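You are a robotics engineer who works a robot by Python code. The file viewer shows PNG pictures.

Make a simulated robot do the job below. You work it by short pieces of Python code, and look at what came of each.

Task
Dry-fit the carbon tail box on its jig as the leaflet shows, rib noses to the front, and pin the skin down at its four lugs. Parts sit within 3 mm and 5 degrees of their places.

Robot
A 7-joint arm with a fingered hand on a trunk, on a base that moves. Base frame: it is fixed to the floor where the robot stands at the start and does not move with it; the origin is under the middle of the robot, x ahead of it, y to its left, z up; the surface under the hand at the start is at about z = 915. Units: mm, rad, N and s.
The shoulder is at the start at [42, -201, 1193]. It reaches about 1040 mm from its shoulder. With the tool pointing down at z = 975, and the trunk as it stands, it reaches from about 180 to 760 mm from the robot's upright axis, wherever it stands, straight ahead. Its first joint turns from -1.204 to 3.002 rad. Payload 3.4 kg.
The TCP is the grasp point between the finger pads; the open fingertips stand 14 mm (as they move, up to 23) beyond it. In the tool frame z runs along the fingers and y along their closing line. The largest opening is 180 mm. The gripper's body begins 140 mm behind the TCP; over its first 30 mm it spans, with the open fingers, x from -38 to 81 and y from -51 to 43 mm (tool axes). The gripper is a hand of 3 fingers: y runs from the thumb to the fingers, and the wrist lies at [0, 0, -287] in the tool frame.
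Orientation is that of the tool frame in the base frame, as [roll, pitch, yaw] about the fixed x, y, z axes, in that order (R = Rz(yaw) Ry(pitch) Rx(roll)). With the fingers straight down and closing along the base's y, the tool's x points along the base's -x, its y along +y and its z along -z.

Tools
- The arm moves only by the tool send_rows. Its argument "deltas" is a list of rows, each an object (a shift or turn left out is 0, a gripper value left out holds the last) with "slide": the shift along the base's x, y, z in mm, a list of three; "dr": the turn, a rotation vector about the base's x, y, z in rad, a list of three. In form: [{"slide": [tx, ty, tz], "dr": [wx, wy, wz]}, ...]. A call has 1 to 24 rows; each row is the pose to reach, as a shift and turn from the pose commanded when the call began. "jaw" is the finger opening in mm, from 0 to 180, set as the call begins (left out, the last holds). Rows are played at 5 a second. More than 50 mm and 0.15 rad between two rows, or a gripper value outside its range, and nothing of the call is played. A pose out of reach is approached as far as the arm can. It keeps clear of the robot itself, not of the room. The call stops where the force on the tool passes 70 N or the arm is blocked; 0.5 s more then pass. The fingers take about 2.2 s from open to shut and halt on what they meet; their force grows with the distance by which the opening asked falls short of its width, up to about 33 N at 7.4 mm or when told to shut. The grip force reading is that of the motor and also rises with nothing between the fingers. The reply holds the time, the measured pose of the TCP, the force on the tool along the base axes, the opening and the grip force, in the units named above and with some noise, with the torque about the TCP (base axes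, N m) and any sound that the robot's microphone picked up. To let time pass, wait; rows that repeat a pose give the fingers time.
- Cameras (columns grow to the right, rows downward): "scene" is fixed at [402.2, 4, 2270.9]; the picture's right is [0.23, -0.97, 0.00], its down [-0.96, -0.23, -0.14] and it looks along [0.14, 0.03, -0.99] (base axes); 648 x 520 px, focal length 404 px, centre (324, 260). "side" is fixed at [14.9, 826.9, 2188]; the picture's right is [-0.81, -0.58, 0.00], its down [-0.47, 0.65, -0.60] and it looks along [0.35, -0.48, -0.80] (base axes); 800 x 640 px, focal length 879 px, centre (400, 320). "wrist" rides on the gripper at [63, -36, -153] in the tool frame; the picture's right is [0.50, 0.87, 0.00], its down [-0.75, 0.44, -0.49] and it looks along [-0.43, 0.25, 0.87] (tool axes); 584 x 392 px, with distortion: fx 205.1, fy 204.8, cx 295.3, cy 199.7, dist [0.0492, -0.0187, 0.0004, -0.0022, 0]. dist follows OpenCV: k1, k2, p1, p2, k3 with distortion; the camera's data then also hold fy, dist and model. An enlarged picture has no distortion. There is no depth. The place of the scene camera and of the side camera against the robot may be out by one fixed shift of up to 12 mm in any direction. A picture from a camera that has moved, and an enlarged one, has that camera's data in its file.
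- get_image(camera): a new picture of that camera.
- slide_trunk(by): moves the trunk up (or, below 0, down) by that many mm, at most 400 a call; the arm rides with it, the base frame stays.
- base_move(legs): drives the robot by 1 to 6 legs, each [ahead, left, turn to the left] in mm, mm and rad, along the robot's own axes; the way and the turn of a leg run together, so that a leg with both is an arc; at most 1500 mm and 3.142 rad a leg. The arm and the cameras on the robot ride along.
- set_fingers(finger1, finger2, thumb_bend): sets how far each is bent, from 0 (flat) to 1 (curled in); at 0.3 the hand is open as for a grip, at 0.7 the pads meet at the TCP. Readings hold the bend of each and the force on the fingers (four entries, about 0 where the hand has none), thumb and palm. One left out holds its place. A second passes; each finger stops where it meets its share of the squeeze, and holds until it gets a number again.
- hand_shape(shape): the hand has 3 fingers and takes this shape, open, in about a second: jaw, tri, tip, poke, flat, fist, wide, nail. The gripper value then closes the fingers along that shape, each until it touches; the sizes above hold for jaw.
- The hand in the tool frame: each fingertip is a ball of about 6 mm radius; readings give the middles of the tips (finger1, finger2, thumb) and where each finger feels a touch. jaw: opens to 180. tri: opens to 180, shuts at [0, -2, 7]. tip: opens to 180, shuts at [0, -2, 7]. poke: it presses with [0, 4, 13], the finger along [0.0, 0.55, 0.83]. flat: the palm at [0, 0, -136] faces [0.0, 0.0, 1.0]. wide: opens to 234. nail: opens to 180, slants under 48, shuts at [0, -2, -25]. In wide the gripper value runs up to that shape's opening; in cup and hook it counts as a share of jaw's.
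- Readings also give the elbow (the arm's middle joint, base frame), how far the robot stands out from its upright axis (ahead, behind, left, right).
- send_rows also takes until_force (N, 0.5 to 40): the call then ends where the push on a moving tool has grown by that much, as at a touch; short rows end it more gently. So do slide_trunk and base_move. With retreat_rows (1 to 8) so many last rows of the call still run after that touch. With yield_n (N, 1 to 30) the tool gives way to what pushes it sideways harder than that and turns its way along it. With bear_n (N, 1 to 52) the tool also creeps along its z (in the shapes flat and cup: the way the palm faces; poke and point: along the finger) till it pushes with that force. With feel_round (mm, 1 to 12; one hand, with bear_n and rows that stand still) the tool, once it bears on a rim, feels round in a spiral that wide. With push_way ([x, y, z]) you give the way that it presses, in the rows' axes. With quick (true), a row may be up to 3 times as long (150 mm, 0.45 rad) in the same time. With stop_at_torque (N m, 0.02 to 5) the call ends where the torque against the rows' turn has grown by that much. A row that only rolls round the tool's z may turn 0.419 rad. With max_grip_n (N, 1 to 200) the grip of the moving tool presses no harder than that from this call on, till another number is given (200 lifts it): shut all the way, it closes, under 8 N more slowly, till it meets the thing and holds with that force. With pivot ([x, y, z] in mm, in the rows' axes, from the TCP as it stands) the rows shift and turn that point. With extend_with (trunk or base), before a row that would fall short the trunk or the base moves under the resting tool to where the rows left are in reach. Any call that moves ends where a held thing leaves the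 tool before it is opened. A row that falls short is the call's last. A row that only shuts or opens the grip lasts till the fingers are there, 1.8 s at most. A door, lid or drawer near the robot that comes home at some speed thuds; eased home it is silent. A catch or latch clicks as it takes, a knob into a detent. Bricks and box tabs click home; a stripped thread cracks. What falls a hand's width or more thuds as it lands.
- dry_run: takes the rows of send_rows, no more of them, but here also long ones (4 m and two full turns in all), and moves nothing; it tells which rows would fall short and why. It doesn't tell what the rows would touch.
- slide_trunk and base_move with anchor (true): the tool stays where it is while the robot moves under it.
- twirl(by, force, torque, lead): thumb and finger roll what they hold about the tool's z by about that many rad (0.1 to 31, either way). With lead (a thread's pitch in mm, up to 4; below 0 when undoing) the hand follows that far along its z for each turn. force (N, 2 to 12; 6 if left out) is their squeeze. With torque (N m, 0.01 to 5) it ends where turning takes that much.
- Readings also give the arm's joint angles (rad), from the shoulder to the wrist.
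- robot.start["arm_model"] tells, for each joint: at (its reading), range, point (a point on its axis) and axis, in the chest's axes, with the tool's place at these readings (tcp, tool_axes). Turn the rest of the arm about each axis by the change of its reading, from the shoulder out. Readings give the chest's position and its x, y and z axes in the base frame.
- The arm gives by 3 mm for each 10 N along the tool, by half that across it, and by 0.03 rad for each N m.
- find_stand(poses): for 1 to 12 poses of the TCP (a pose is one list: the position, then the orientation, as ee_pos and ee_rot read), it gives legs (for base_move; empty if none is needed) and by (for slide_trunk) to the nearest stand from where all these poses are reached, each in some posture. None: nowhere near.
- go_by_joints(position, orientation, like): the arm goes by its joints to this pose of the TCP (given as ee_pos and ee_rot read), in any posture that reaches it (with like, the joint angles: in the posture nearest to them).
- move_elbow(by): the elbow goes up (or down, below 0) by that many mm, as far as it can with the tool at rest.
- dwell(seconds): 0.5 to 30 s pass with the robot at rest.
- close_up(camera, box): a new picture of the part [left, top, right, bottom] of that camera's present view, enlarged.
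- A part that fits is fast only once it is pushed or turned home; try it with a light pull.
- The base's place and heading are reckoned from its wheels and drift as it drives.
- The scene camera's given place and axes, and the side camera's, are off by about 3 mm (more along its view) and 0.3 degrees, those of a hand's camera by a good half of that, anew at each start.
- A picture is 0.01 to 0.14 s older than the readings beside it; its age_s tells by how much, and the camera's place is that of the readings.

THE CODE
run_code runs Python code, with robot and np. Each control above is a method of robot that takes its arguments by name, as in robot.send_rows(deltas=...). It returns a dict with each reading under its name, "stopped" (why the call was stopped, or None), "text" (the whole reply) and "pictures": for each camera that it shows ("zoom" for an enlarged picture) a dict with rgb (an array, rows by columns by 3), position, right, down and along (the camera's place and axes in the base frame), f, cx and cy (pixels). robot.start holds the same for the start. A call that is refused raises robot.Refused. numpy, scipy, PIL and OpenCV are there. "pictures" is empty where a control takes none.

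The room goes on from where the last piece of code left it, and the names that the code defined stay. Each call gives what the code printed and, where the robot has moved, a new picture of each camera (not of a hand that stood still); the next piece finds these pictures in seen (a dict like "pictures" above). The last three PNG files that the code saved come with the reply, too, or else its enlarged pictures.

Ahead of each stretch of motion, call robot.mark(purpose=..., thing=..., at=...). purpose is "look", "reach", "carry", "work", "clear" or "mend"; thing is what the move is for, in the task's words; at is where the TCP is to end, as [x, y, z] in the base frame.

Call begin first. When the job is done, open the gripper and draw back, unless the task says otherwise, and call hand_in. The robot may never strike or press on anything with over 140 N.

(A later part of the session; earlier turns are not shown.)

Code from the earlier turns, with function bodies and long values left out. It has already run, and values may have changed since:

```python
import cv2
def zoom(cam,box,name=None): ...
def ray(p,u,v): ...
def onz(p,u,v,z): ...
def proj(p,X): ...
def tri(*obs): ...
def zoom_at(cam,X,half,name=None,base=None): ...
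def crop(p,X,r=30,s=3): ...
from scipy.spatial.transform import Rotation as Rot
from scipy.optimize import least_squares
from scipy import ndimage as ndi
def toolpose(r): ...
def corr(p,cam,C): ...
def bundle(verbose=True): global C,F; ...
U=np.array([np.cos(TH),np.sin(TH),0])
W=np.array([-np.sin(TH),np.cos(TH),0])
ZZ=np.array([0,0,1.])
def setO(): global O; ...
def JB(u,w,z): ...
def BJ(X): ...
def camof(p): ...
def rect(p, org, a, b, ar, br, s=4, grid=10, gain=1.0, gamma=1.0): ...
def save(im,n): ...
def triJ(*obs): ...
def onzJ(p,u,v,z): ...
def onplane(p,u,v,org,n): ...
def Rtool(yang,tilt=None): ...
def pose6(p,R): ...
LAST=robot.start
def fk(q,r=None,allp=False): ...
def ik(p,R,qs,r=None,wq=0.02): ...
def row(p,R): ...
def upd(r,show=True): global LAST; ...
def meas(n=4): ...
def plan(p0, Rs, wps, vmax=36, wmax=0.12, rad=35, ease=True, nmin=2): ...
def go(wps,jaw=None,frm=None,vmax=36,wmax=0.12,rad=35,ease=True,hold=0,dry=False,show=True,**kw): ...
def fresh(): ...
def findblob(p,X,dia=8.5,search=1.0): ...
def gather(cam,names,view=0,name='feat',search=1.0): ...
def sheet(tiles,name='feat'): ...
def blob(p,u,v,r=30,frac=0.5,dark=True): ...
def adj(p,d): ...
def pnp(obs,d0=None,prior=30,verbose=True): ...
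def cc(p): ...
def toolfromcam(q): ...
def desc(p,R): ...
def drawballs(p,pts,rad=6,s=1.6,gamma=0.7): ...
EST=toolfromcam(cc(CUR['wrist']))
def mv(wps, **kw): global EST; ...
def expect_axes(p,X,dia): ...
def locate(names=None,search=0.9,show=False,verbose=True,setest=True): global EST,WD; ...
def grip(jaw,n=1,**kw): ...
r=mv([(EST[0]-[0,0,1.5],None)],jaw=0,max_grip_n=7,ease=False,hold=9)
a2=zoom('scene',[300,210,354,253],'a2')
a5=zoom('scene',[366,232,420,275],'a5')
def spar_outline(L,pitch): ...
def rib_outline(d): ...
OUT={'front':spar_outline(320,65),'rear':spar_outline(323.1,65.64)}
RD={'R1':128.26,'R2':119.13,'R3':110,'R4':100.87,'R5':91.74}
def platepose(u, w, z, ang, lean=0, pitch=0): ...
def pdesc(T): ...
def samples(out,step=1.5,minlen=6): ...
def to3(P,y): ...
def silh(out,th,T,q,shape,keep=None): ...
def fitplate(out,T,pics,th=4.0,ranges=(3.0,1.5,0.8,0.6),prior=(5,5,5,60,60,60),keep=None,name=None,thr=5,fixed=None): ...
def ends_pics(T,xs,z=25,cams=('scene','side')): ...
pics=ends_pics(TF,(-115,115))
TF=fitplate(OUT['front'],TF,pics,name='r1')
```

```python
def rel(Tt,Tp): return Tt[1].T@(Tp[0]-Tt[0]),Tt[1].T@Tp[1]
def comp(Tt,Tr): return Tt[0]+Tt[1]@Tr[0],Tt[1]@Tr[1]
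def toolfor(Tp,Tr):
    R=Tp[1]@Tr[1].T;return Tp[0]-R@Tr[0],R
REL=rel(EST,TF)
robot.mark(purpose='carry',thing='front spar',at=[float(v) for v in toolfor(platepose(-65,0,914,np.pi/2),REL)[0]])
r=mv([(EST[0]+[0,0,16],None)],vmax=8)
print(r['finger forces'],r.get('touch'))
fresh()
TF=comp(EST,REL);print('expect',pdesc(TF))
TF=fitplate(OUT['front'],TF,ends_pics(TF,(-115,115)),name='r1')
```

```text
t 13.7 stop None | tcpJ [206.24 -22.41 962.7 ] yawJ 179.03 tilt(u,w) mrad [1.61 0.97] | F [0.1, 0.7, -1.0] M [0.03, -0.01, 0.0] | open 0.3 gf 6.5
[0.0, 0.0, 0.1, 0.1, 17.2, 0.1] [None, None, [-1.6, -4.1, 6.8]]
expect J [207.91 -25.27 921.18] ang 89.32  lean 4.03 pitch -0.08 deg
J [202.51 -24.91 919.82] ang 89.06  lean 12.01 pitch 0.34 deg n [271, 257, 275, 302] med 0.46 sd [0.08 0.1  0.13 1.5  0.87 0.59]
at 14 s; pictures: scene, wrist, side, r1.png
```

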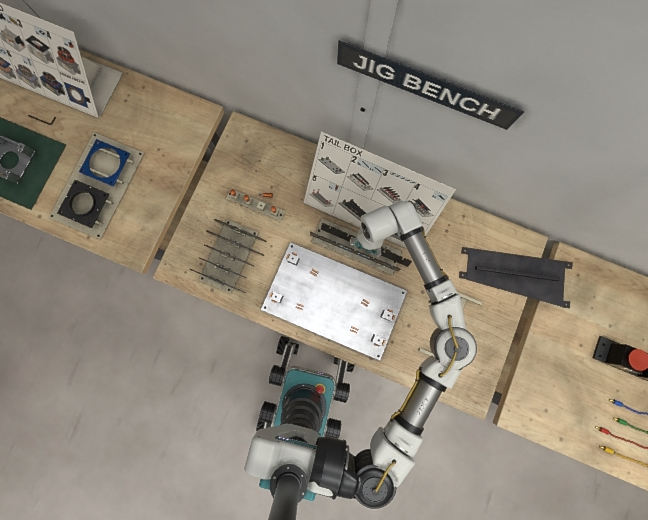

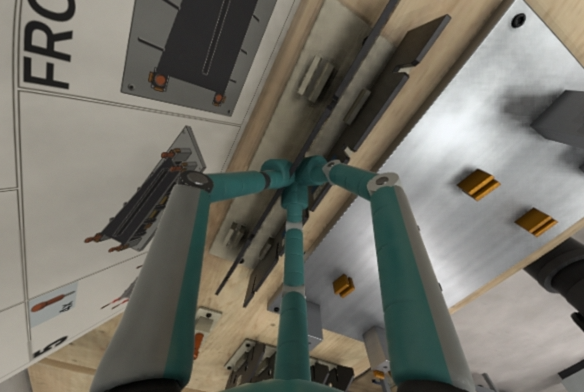

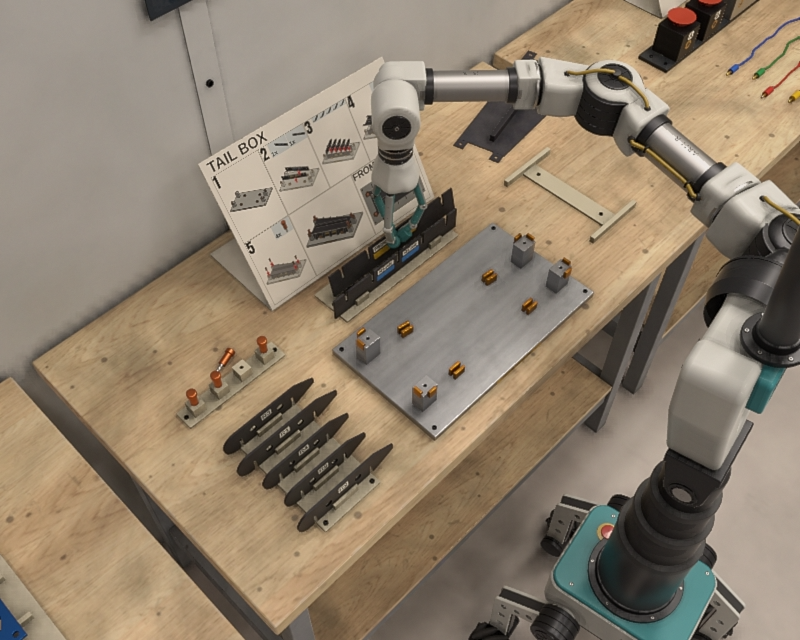

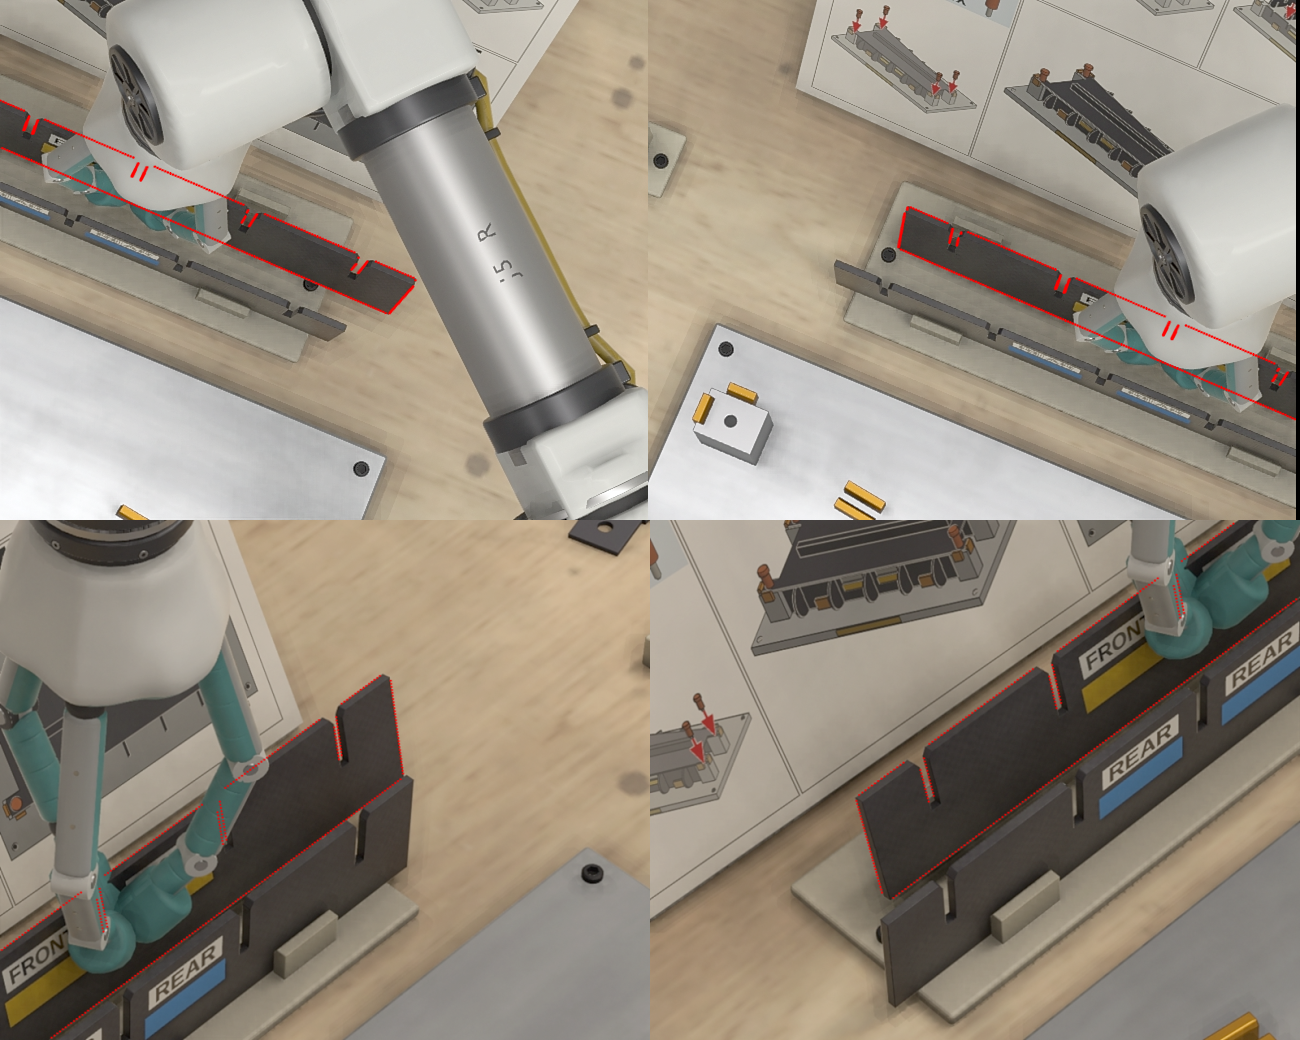

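```python
r=robot.dwell(seconds=1.0);upd(r);print(r['finger forces'],r.get('touch'),r.get('mean force'))
fresh()
TF=fitplate(OUT['front'],TF,ends_pics(TF,(-115,115)))
zoom('wrist',[235,125,355,225],'r1');
```

```text
t 14.7 stop None | tcpJ [206.42 -22.89 962.8 ] yawJ 179.03 tilt(u,w) mrad [2.61 0.96] | F [0.3, -0.4, -0.1] M [-0.02, 0.0, 0.0] | open 0.3 gf 7.2
[0.0, 0.1, 0.1, 0.0, 17.1, 0.1] [None, None, [-1.2, -4.8, 6.6]] [0.19, 0.13, -0.67]
J [202.61 -25.44 920.12] ang 89.08  lean 11.98 pitch 0.32 deg n [274, 261, 272, 307] med 0.47 sd [0.08 0.12 0.12 1.52 0.84 0.65]
at 15 s; pictures: scene, wrist, side, r1.png
```

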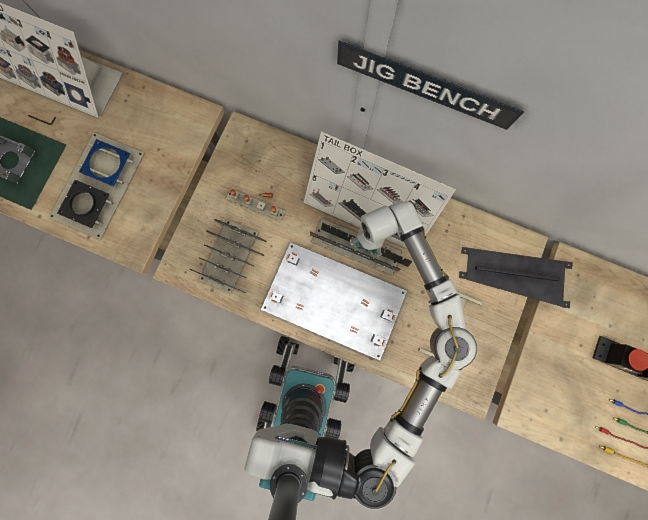

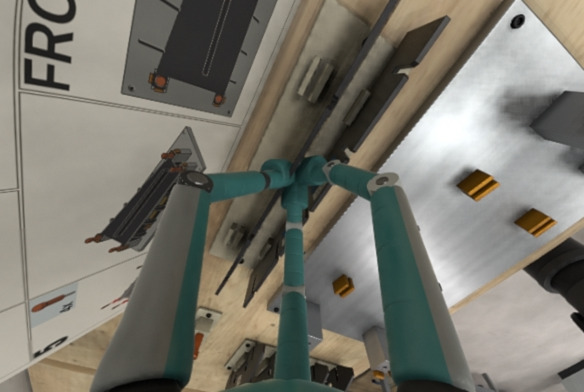

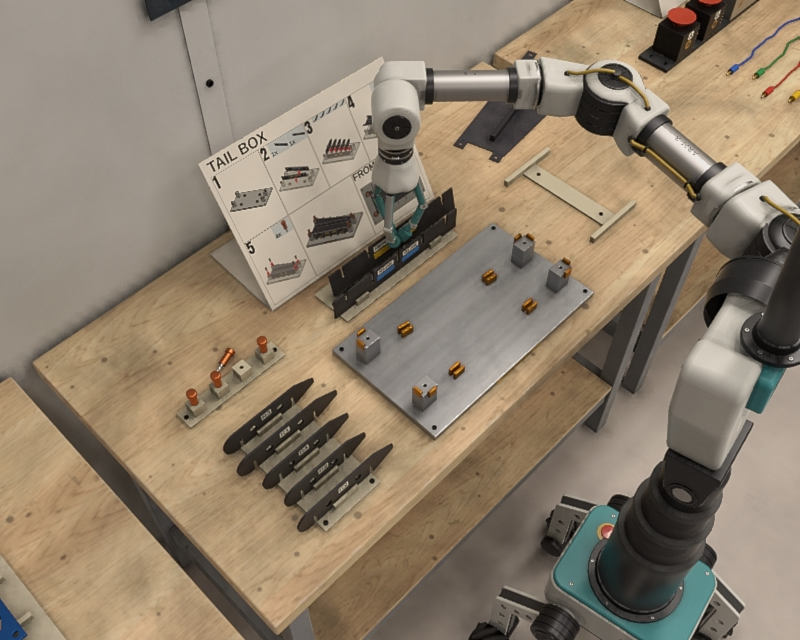

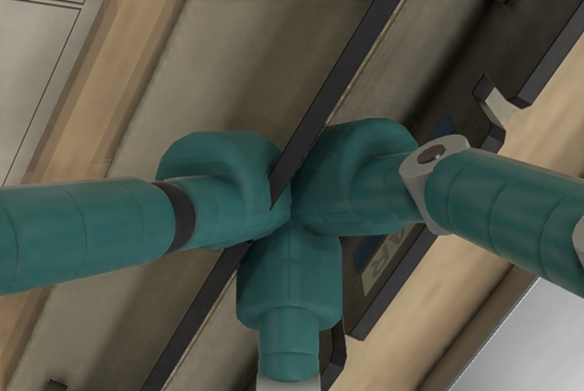

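```python
EST=(EST[0]+[0,0,-1.2],EST[1])
REL=rel(EST,TF)
Th=toolfor(platepose(-65,0,969,np.pi/2),REL);print(desc(*Th))
robot.mark(purpose='carry',thing='front spar',at=[float(v) for v in Th[0]-[0,0,55]])
wps=[(EST[0]+[0,0,78],None),(Th[0]+[0,0,28],Th[1]),Th]
mv(wps,dry=True)
r=mv(wps,vmax=26,rad=25)
print(r['finger forces'],r.get('touch'))
fresh()
TF=comp(EST,REL);print('expect',pdesc(TF))
TF=fitplate(OUT['front'],TF,ends_pics(TF,(-115,115)),ranges=(5,3,1.5,0.8,0.6),name='r1')
```

```text
J [ -70.48   -0.6  1010.51] yaw 179.76 tilt [207.98   6.66]
13 rows: every row is in reach

t 18.6 stop None | tcpJ [ -70.81    0.79 1012.8 ] yawJ -179.87 tilt(u,w) mrad [205.11   4.54] | F [0.5, -0.5, -1.9] M [0.02, -0.04, 0.01] | open 0.3 gf 7.2
[0.0, 0.0, 0.1, 0.0, 17.2, 0.0] [None, None, [-0.8, -4.7, 7.6]]
expect J [-65.  -0. 969.] ang 90.00  lean 0.00 pitch -0.00 deg
J [-65.36   0.69 968.54] ang 90.10  lean 1.15 pitch 0.39 deg n [73, 190, 94, 220] med 0.24 sd [0.13 0.07 0.17 1.18 1.27 0.37]
at 19 s; pictures: scene, wrist, side, r1.png
```

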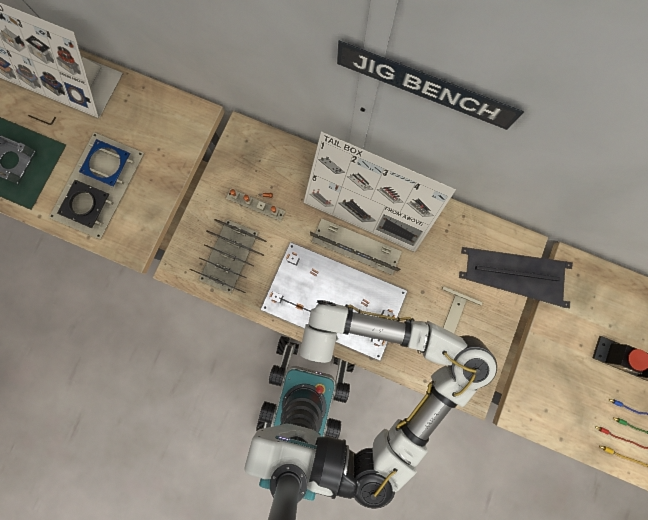

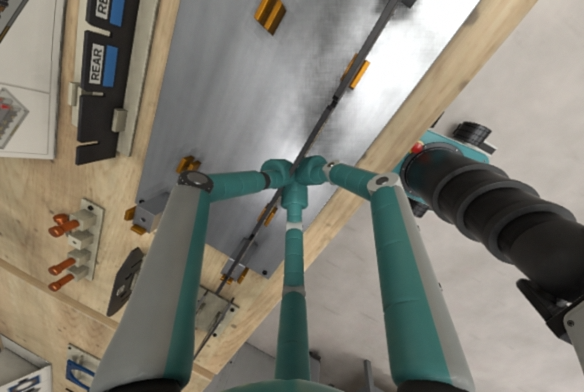

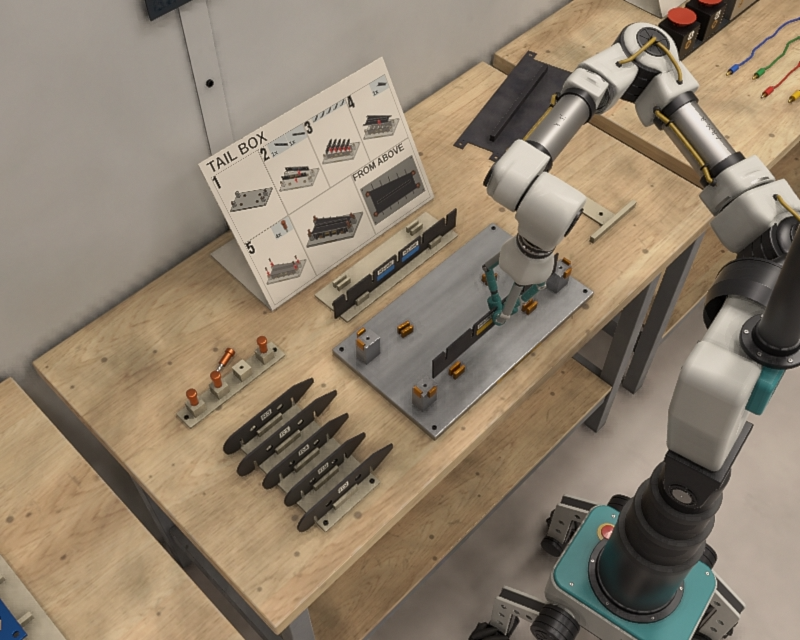

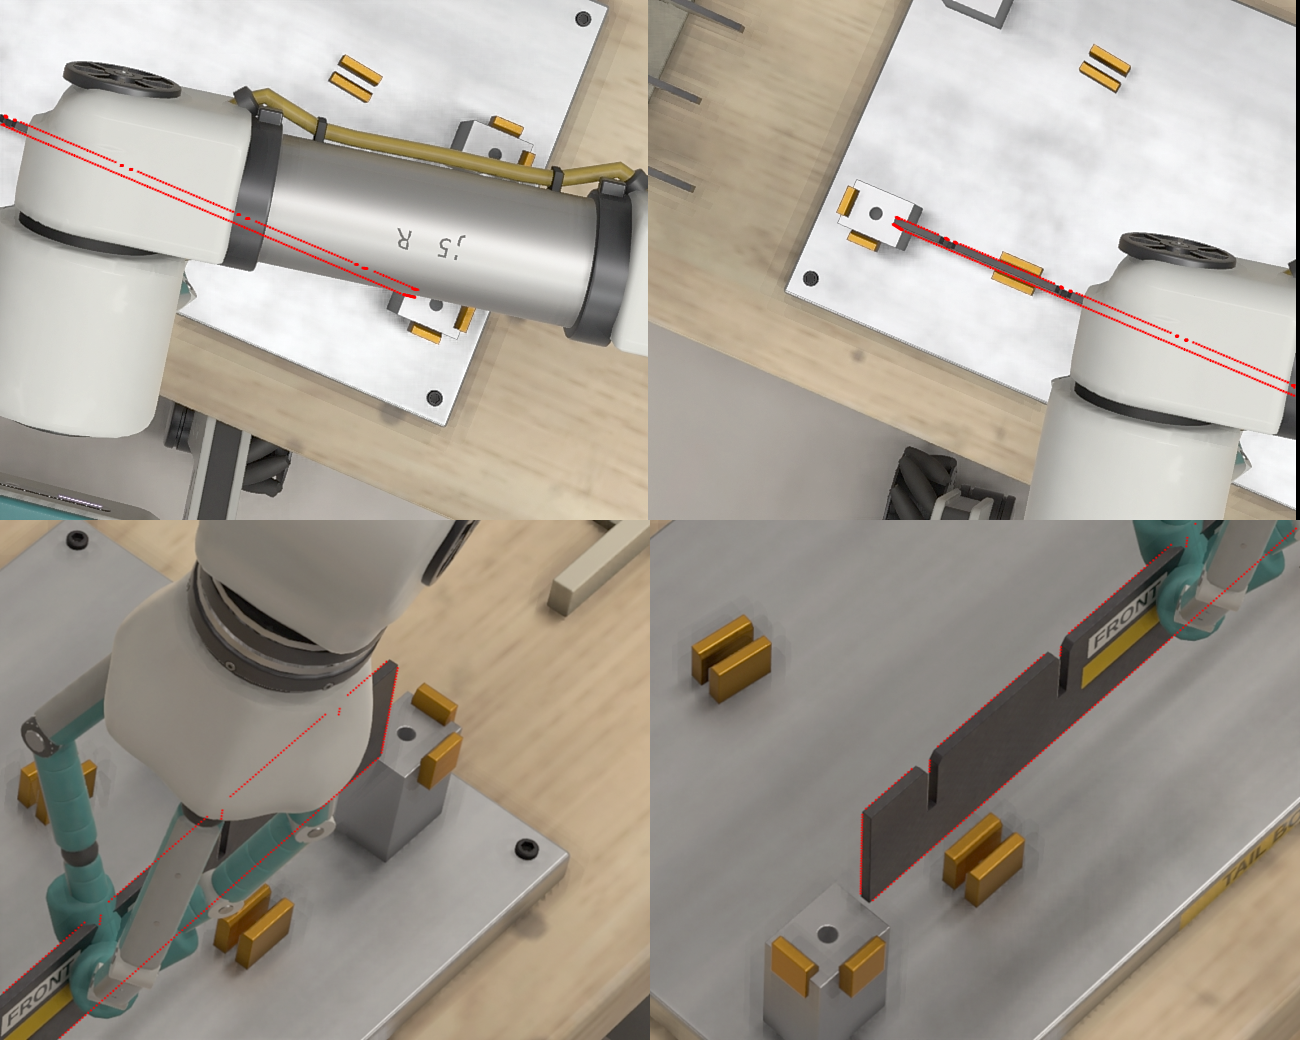

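```python
REL=rel(EST,TF)
T1=toolfor(platepose(-65,0,967,np.pi/2),REL);T2=toolfor(platepose(-65,0,936,np.pi/2),REL)
def rowsabs(poses,**kw):
    global EST
    before=toolpose(LAST);e0=EST
    rows=[{'slide':[float(v) for v in p-e0[0]],'dr':[float(v) for v in Rot.from_matrix(R@e0[1].T).as_rotvec()]} for p,R in poses]
    r=robot.send_rows(deltas=rows,**kw);upd(r)
    if r['stopped']:
        after=toolpose(r);EST=(e0[0]+after[0]-before[0],after[1]@before[1].T@e0[1])
    else: EST=poses[-1]
    return r
def line(Ta,Tb,step):
    n=max(int(np.ceil(np.linalg.norm(Tb[0]-Ta[0])/step)),1);rv=Rot.from_matrix(Tb[1]@Ta[1].T).as_rotvec()
    return [(Ta[0]+(Tb[0]-Ta[0])*t,Rot.from_rotvec(rv*t).as_matrix()@Ta[1]) for t in (np.arange(n)+1)/n]
Ta=(T1[0]-[0,0,1.5],T1[1]);Tb=(T1[0]-[0,0,4],T1[1])
r=rowsabs([T1,Ta,Tb]+line(Tb,T2,4.5),until_force=3)
fresh()
TF=comp(EST,REL);print('expect',pdesc(TF))
TF=fitplate(OUT['front'],TF,ends_pics(TF,(-115,115)),ranges=(5,3,1.5,0.8,0.6),name='r1')
```

```text
t 20.9 stop None | tcpJ [-70.83   0.89 979.3 ] yawJ -179.98 tilt(u,w) mrad [230.49   7.28] | F [-0.1, 0.2, -0.4] M [-0.02, 0.03, -0.01] | open 0.3 gf 7.0
expect J [-65.  -0. 936.] ang 90.00  lean 0.00 pitch -0.00 deg
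J [-64.69  -0.18 936.3 ] ang 90.12  lean -0.21 pitch 0.21 deg n [111, 329, 82, 180] med 0.28 sd [0.18 0.07 0.2  1.2  1.94 0.49]
at 21 s; pictures: scene, wrist, side, r1.png
```

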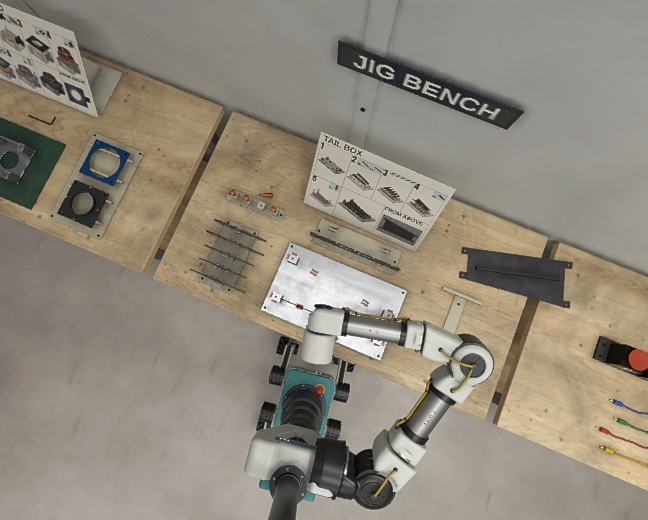

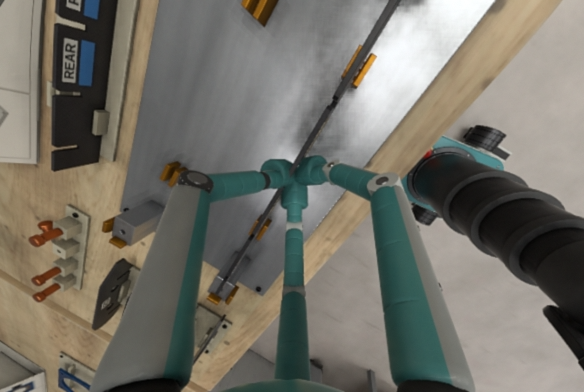

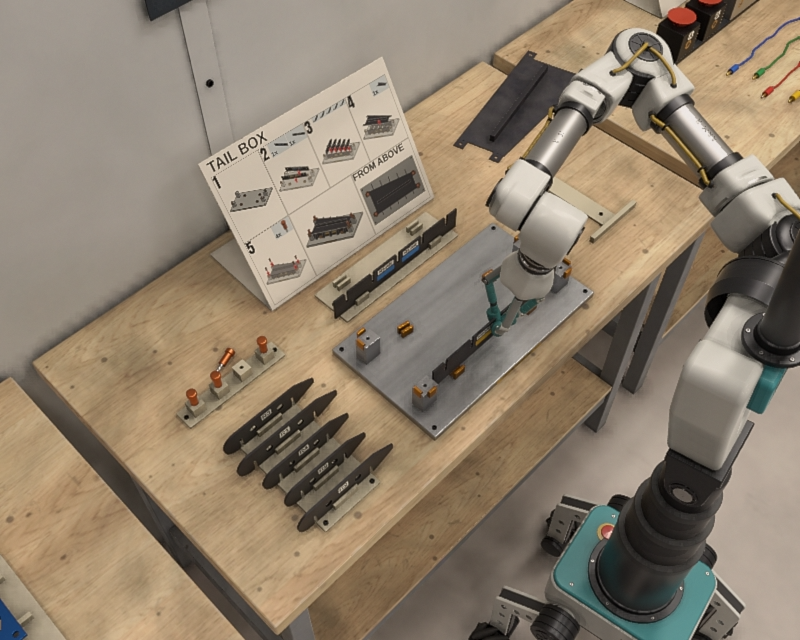

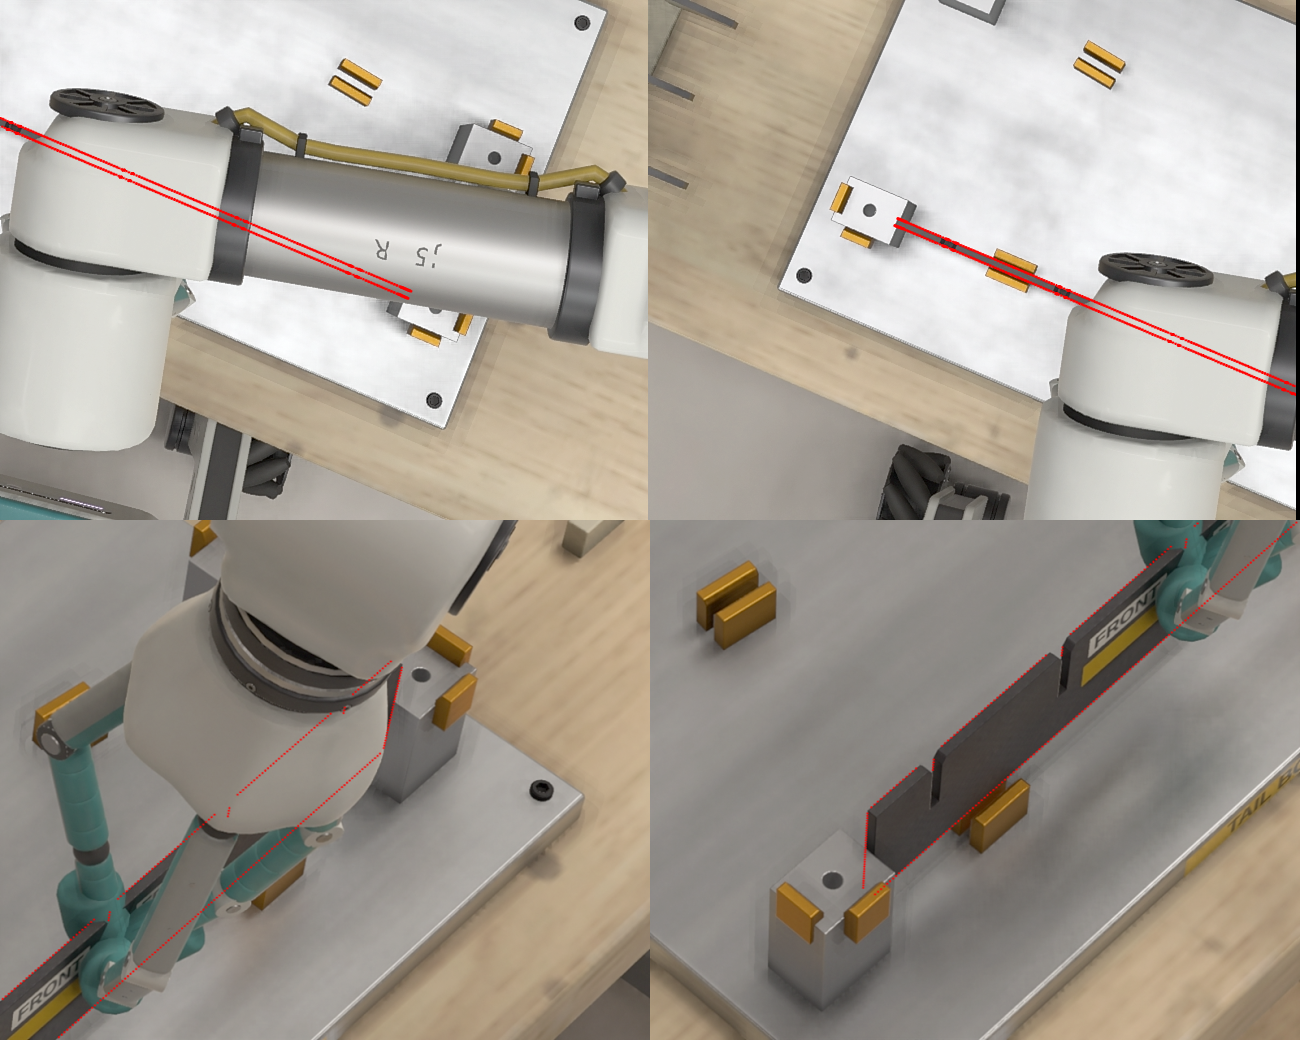

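```python
REL=rel(EST,TF)
T1=toolfor(platepose(-65,0,933,np.pi/2),REL);T2=toolfor(platepose(-65,0,912.5,np.pi/2),REL)
r=rowsabs([T1]+line(T1,T2,3),until_force=4)
print(r['finger forces'],r.get('touch'))
fresh()
TF=comp(EST,REL);print('expect',pdesc(TF))
TF=fitplate(OUT['front'],TF,ends_pics(TF,(-115,115)),ranges=(5,3,1.5,0.8,0.6),name='r1')
```

```text
t 22.8 stop None | tcpJ [-71.69  -0.06 957.9 ] yawJ 179.91 tilt(u,w) mrad [225.6   16.05] | F [-0.5, -1.1, 2.4] M [-0.04, -0.05, 0.0] | open 0.3 gf 7.0
[0.0, 0.1, 0.1, 0.0, 17.9, 0.0] [None, None, [-0.6, -5.6, 7.3]]
expect J [-65.   -0.  912.5] ang 90.00  lean 0.00 pitch -0.00 deg
J [-65.15  -0.37 914.21] ang 90.01  lean -0.07 pitch 0.00 deg n [131, 342, 81, 177] med 0.23 sd [0.2  0.07 0.2  1.17 1.99 0.56]
at 23 s; pictures: scene, wrist, side, r1.png
```

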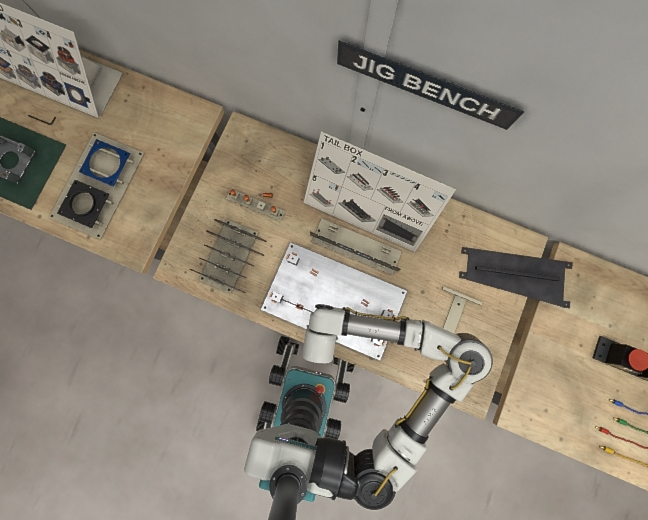

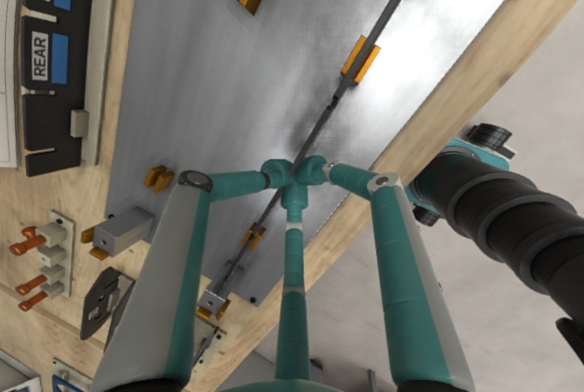

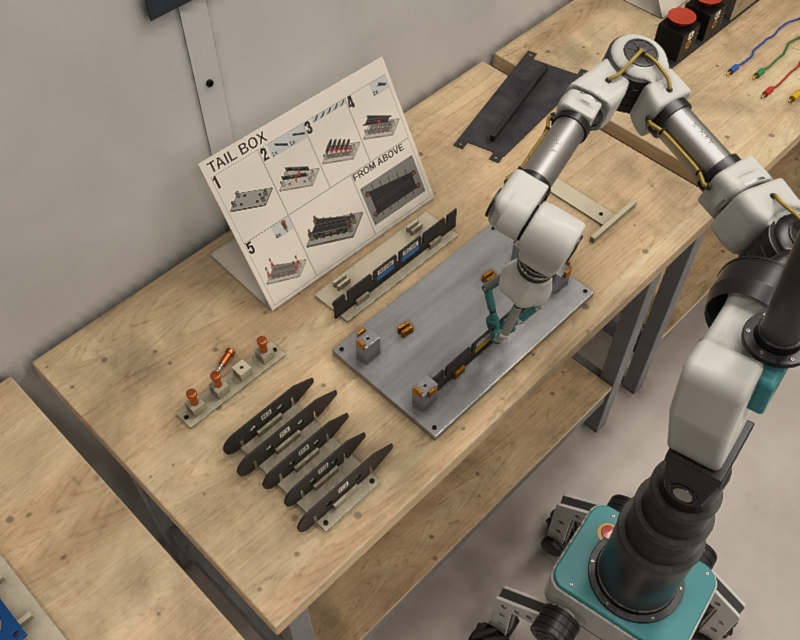

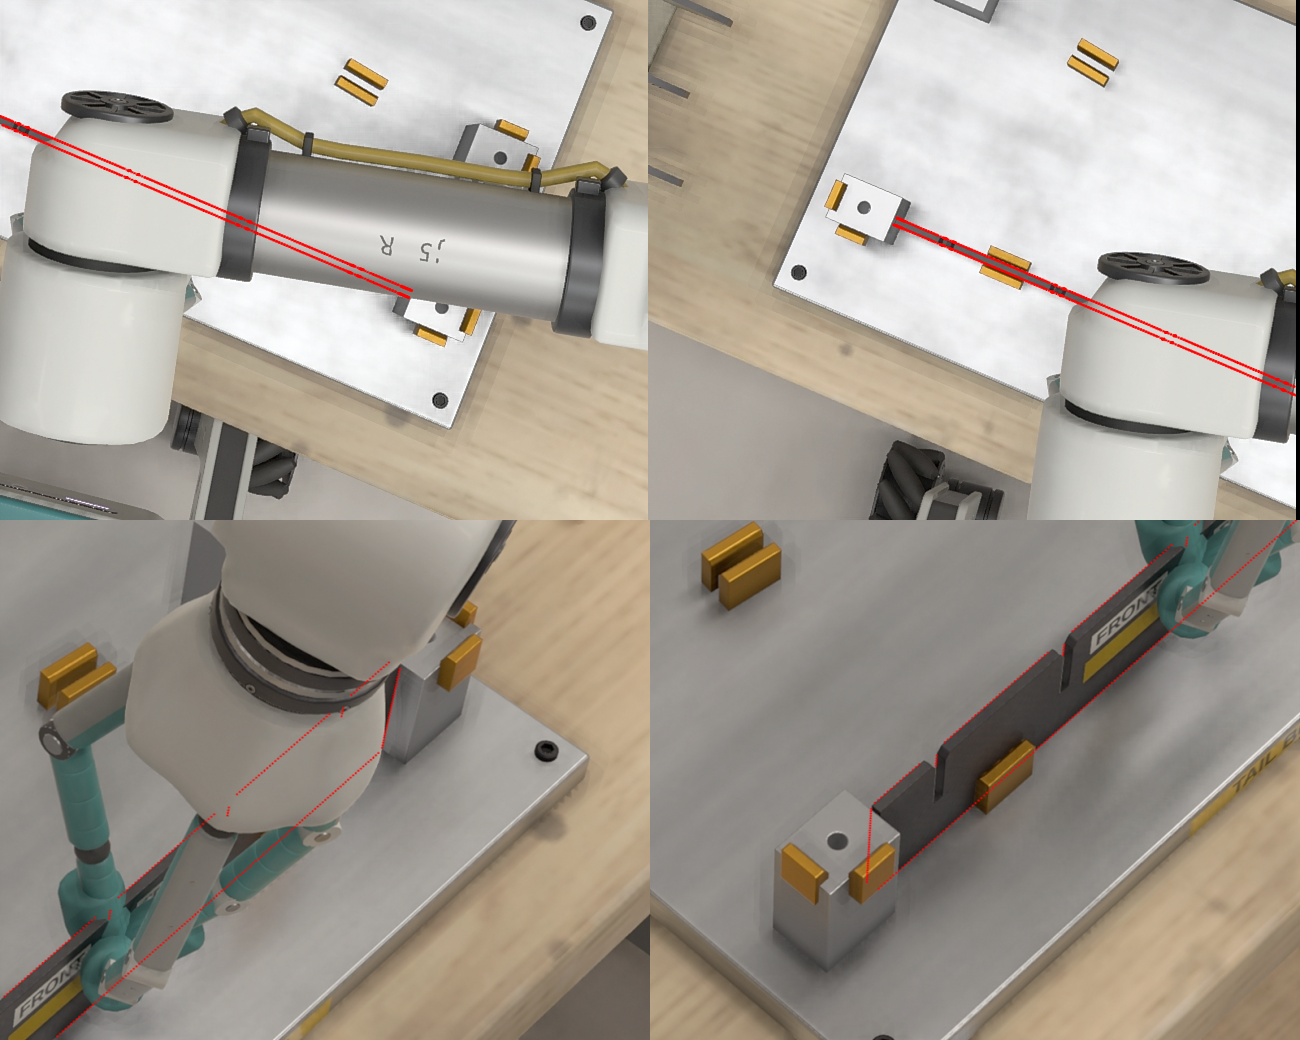

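```python
robot.mark(purpose='clear',thing='front spar',at=[float(v) for v in EST[0]+12*U-[0,0,6]])
r=robot.set_fingers(finger1=0.55,finger2=0.55);upd(r);print(r['fingertips'],r['finger forces'],r.get('touch'))
e0=EST
Ta=(e0[0]+1*U-[0,0,2],e0[1]);Tb=(e0[0]+12*U-[0,0,6],e0[1])
r=rowsabs([Ta]+line(Ta,Tb,2),until_force=25)
print(r['fingertips'],r['finger forces'],r.get('touch'))
fresh()
TF=fitplate(OUT['front'],TF,ends_pics(TF,(-115,115)),ranges=(5,3,1.5,0.8,0.6),name='r1')
zoom('wrist',[235,125,355,225],'r2');
```

```text
t 24.1 stop None | tcpJ [-69.91   0.22 957.2 ] yawJ 179.90 tilt(u,w) mrad [227.55  16.05] | F [2.3, -0.1, 2.2] M [0.01, -0.08, 0.01] | open 8.6 gf 7.1
[[19.0, 11.0, 6.5], [-15.4, 9.0, 4.9], [-0.7, -2.7, 5.8]] [0.0, 0.0, 0.0, 0.0, 14.2, 0.0] [None, None, [-1.2, -5.0, 6.3]]
t 26.2 stop None | tcpJ [-60.52   1.61 951.2 ] yawJ -179.97 tilt(u,w) mrad [224.6   15.53] | F [-3.6, -1.3, 4.7] M [0.02, 0.0, 0.0] | open 23.3 gf 6.4
[[33.5, 20.0, 8.4], [-33.9, 20.4, 7.4], [-0.2, 3.1, 3.1]] [0.0, 0.0, 0.1, 0.0, 11.9, 0.0] [None, None, [-0.9, 2.8, 2.4]]
J [-65.16   0.05 914.28] ang 90.00  lean 1.93 pitch 0.06 deg n [94, 168, 60, 161] med 0.2 sd [0.17 0.07 0.2  1.37 1.74 0.6 ]
at 26 s; pictures: scene, wrist, side, r1.png, r2.png
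```

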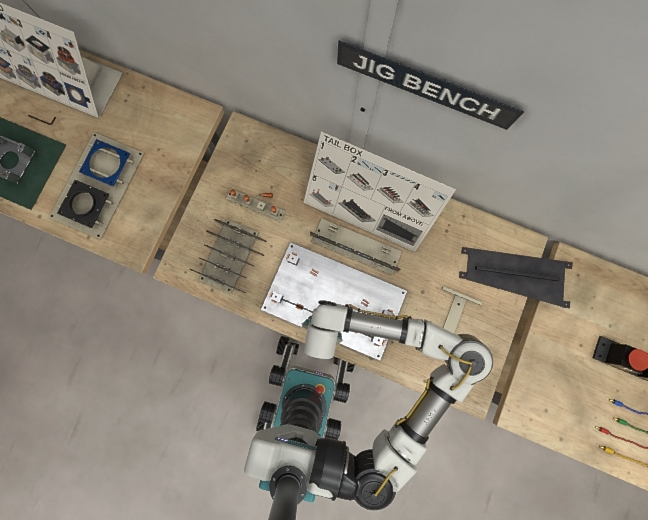

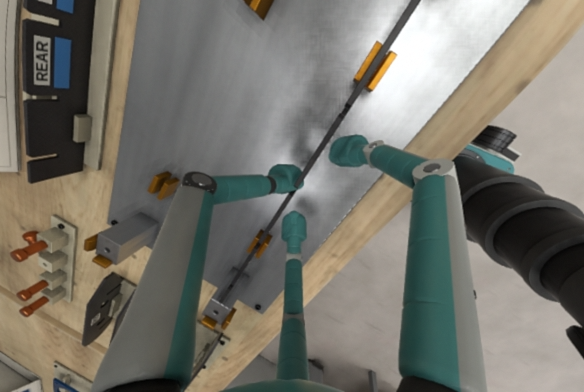

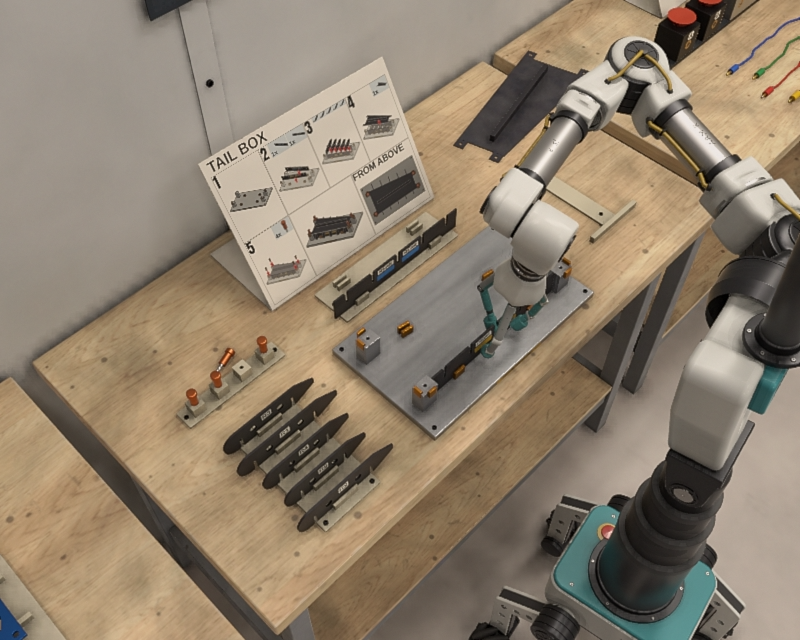

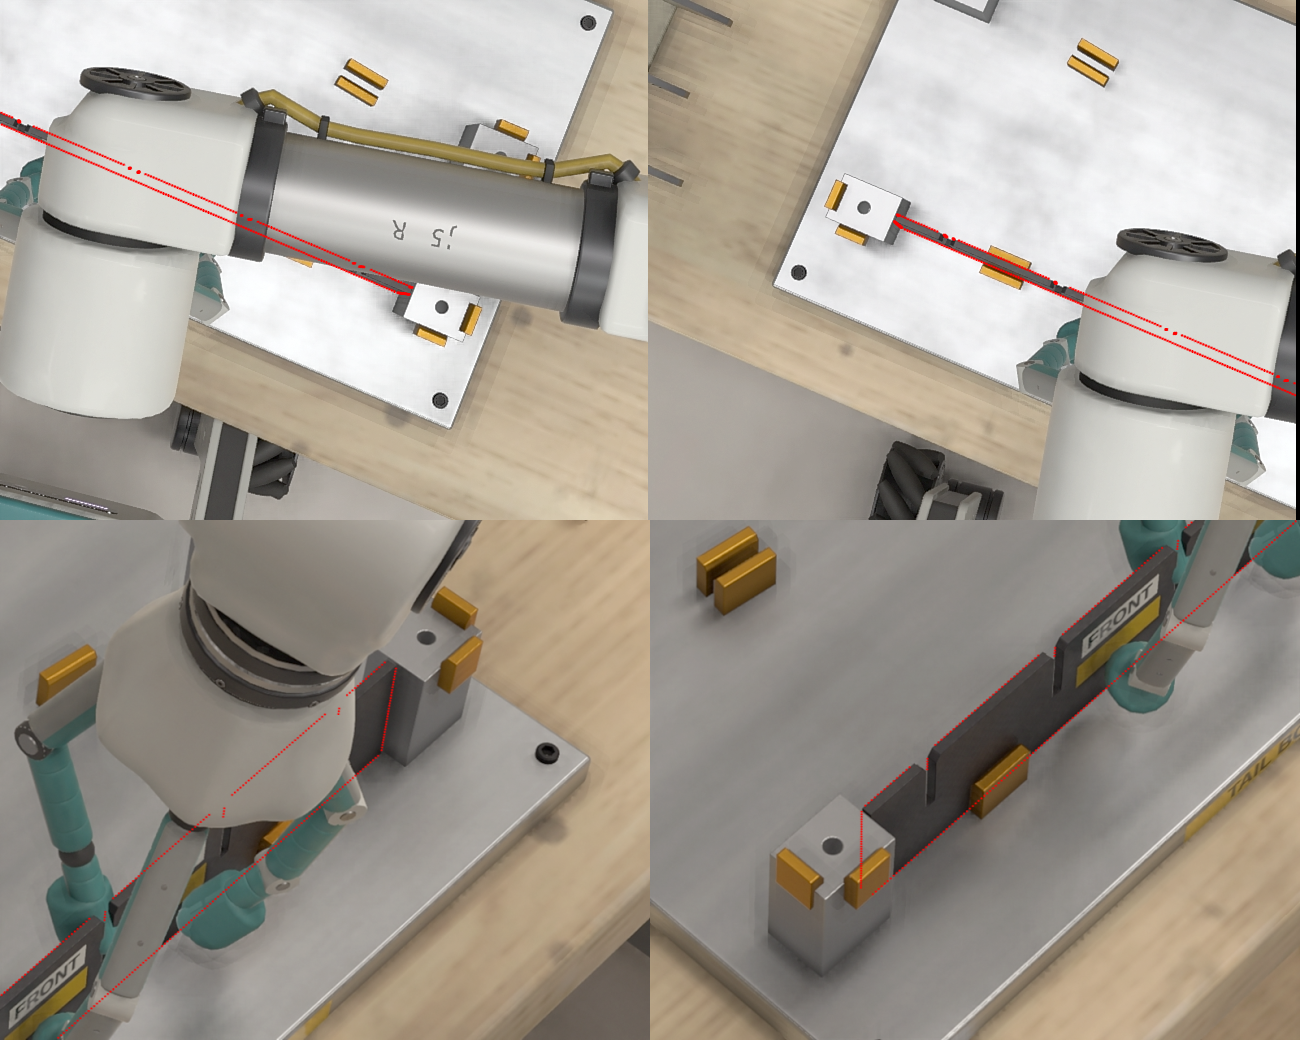

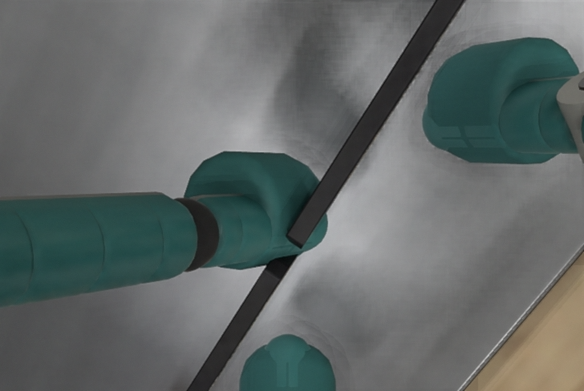

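```python
r=robot.set_fingers(thumb_bend=0.60);upd(r);print(r['fingertips'],r['finger forces'],r.get('touch'))
fresh()
TF=fitplate(OUT['front'],TF,ends_pics(TF,(-115,115)),ranges=(5,3,1.5,0.8,0.6),name='r1')
zoom('wrist',[235,125,355,225],'r2');
```

```text
t 27.3 stop None | tcpJ [-60.47   2.63 951.7 ] yawJ -179.97 tilt(u,w) mrad [224.6   15.53] | F [-4.3, -0.7, 3.5] M [0.01, 0.03, 0.01] | open 23.8 gf 6.4
[[33.5, 20.0, 8.4], [-33.9, 20.4, 7.4], [-0.5, 2.6, 2.4]] [0.0, 0.0, 0.1, 0.0, 12.0, 0.0] [None, None, [-0.7, 2.4, 3.0]]
J [-65.18   0.06 914.31] ang 90.00  lean 1.99 pitch 0.07 deg n [109, 175, 70, 162] med 0.24 sd [0.17 0.07 0.19 1.38 1.65 0.56]
at 27 s; pictures: scene, wrist, side, r1.png, r2.png
```

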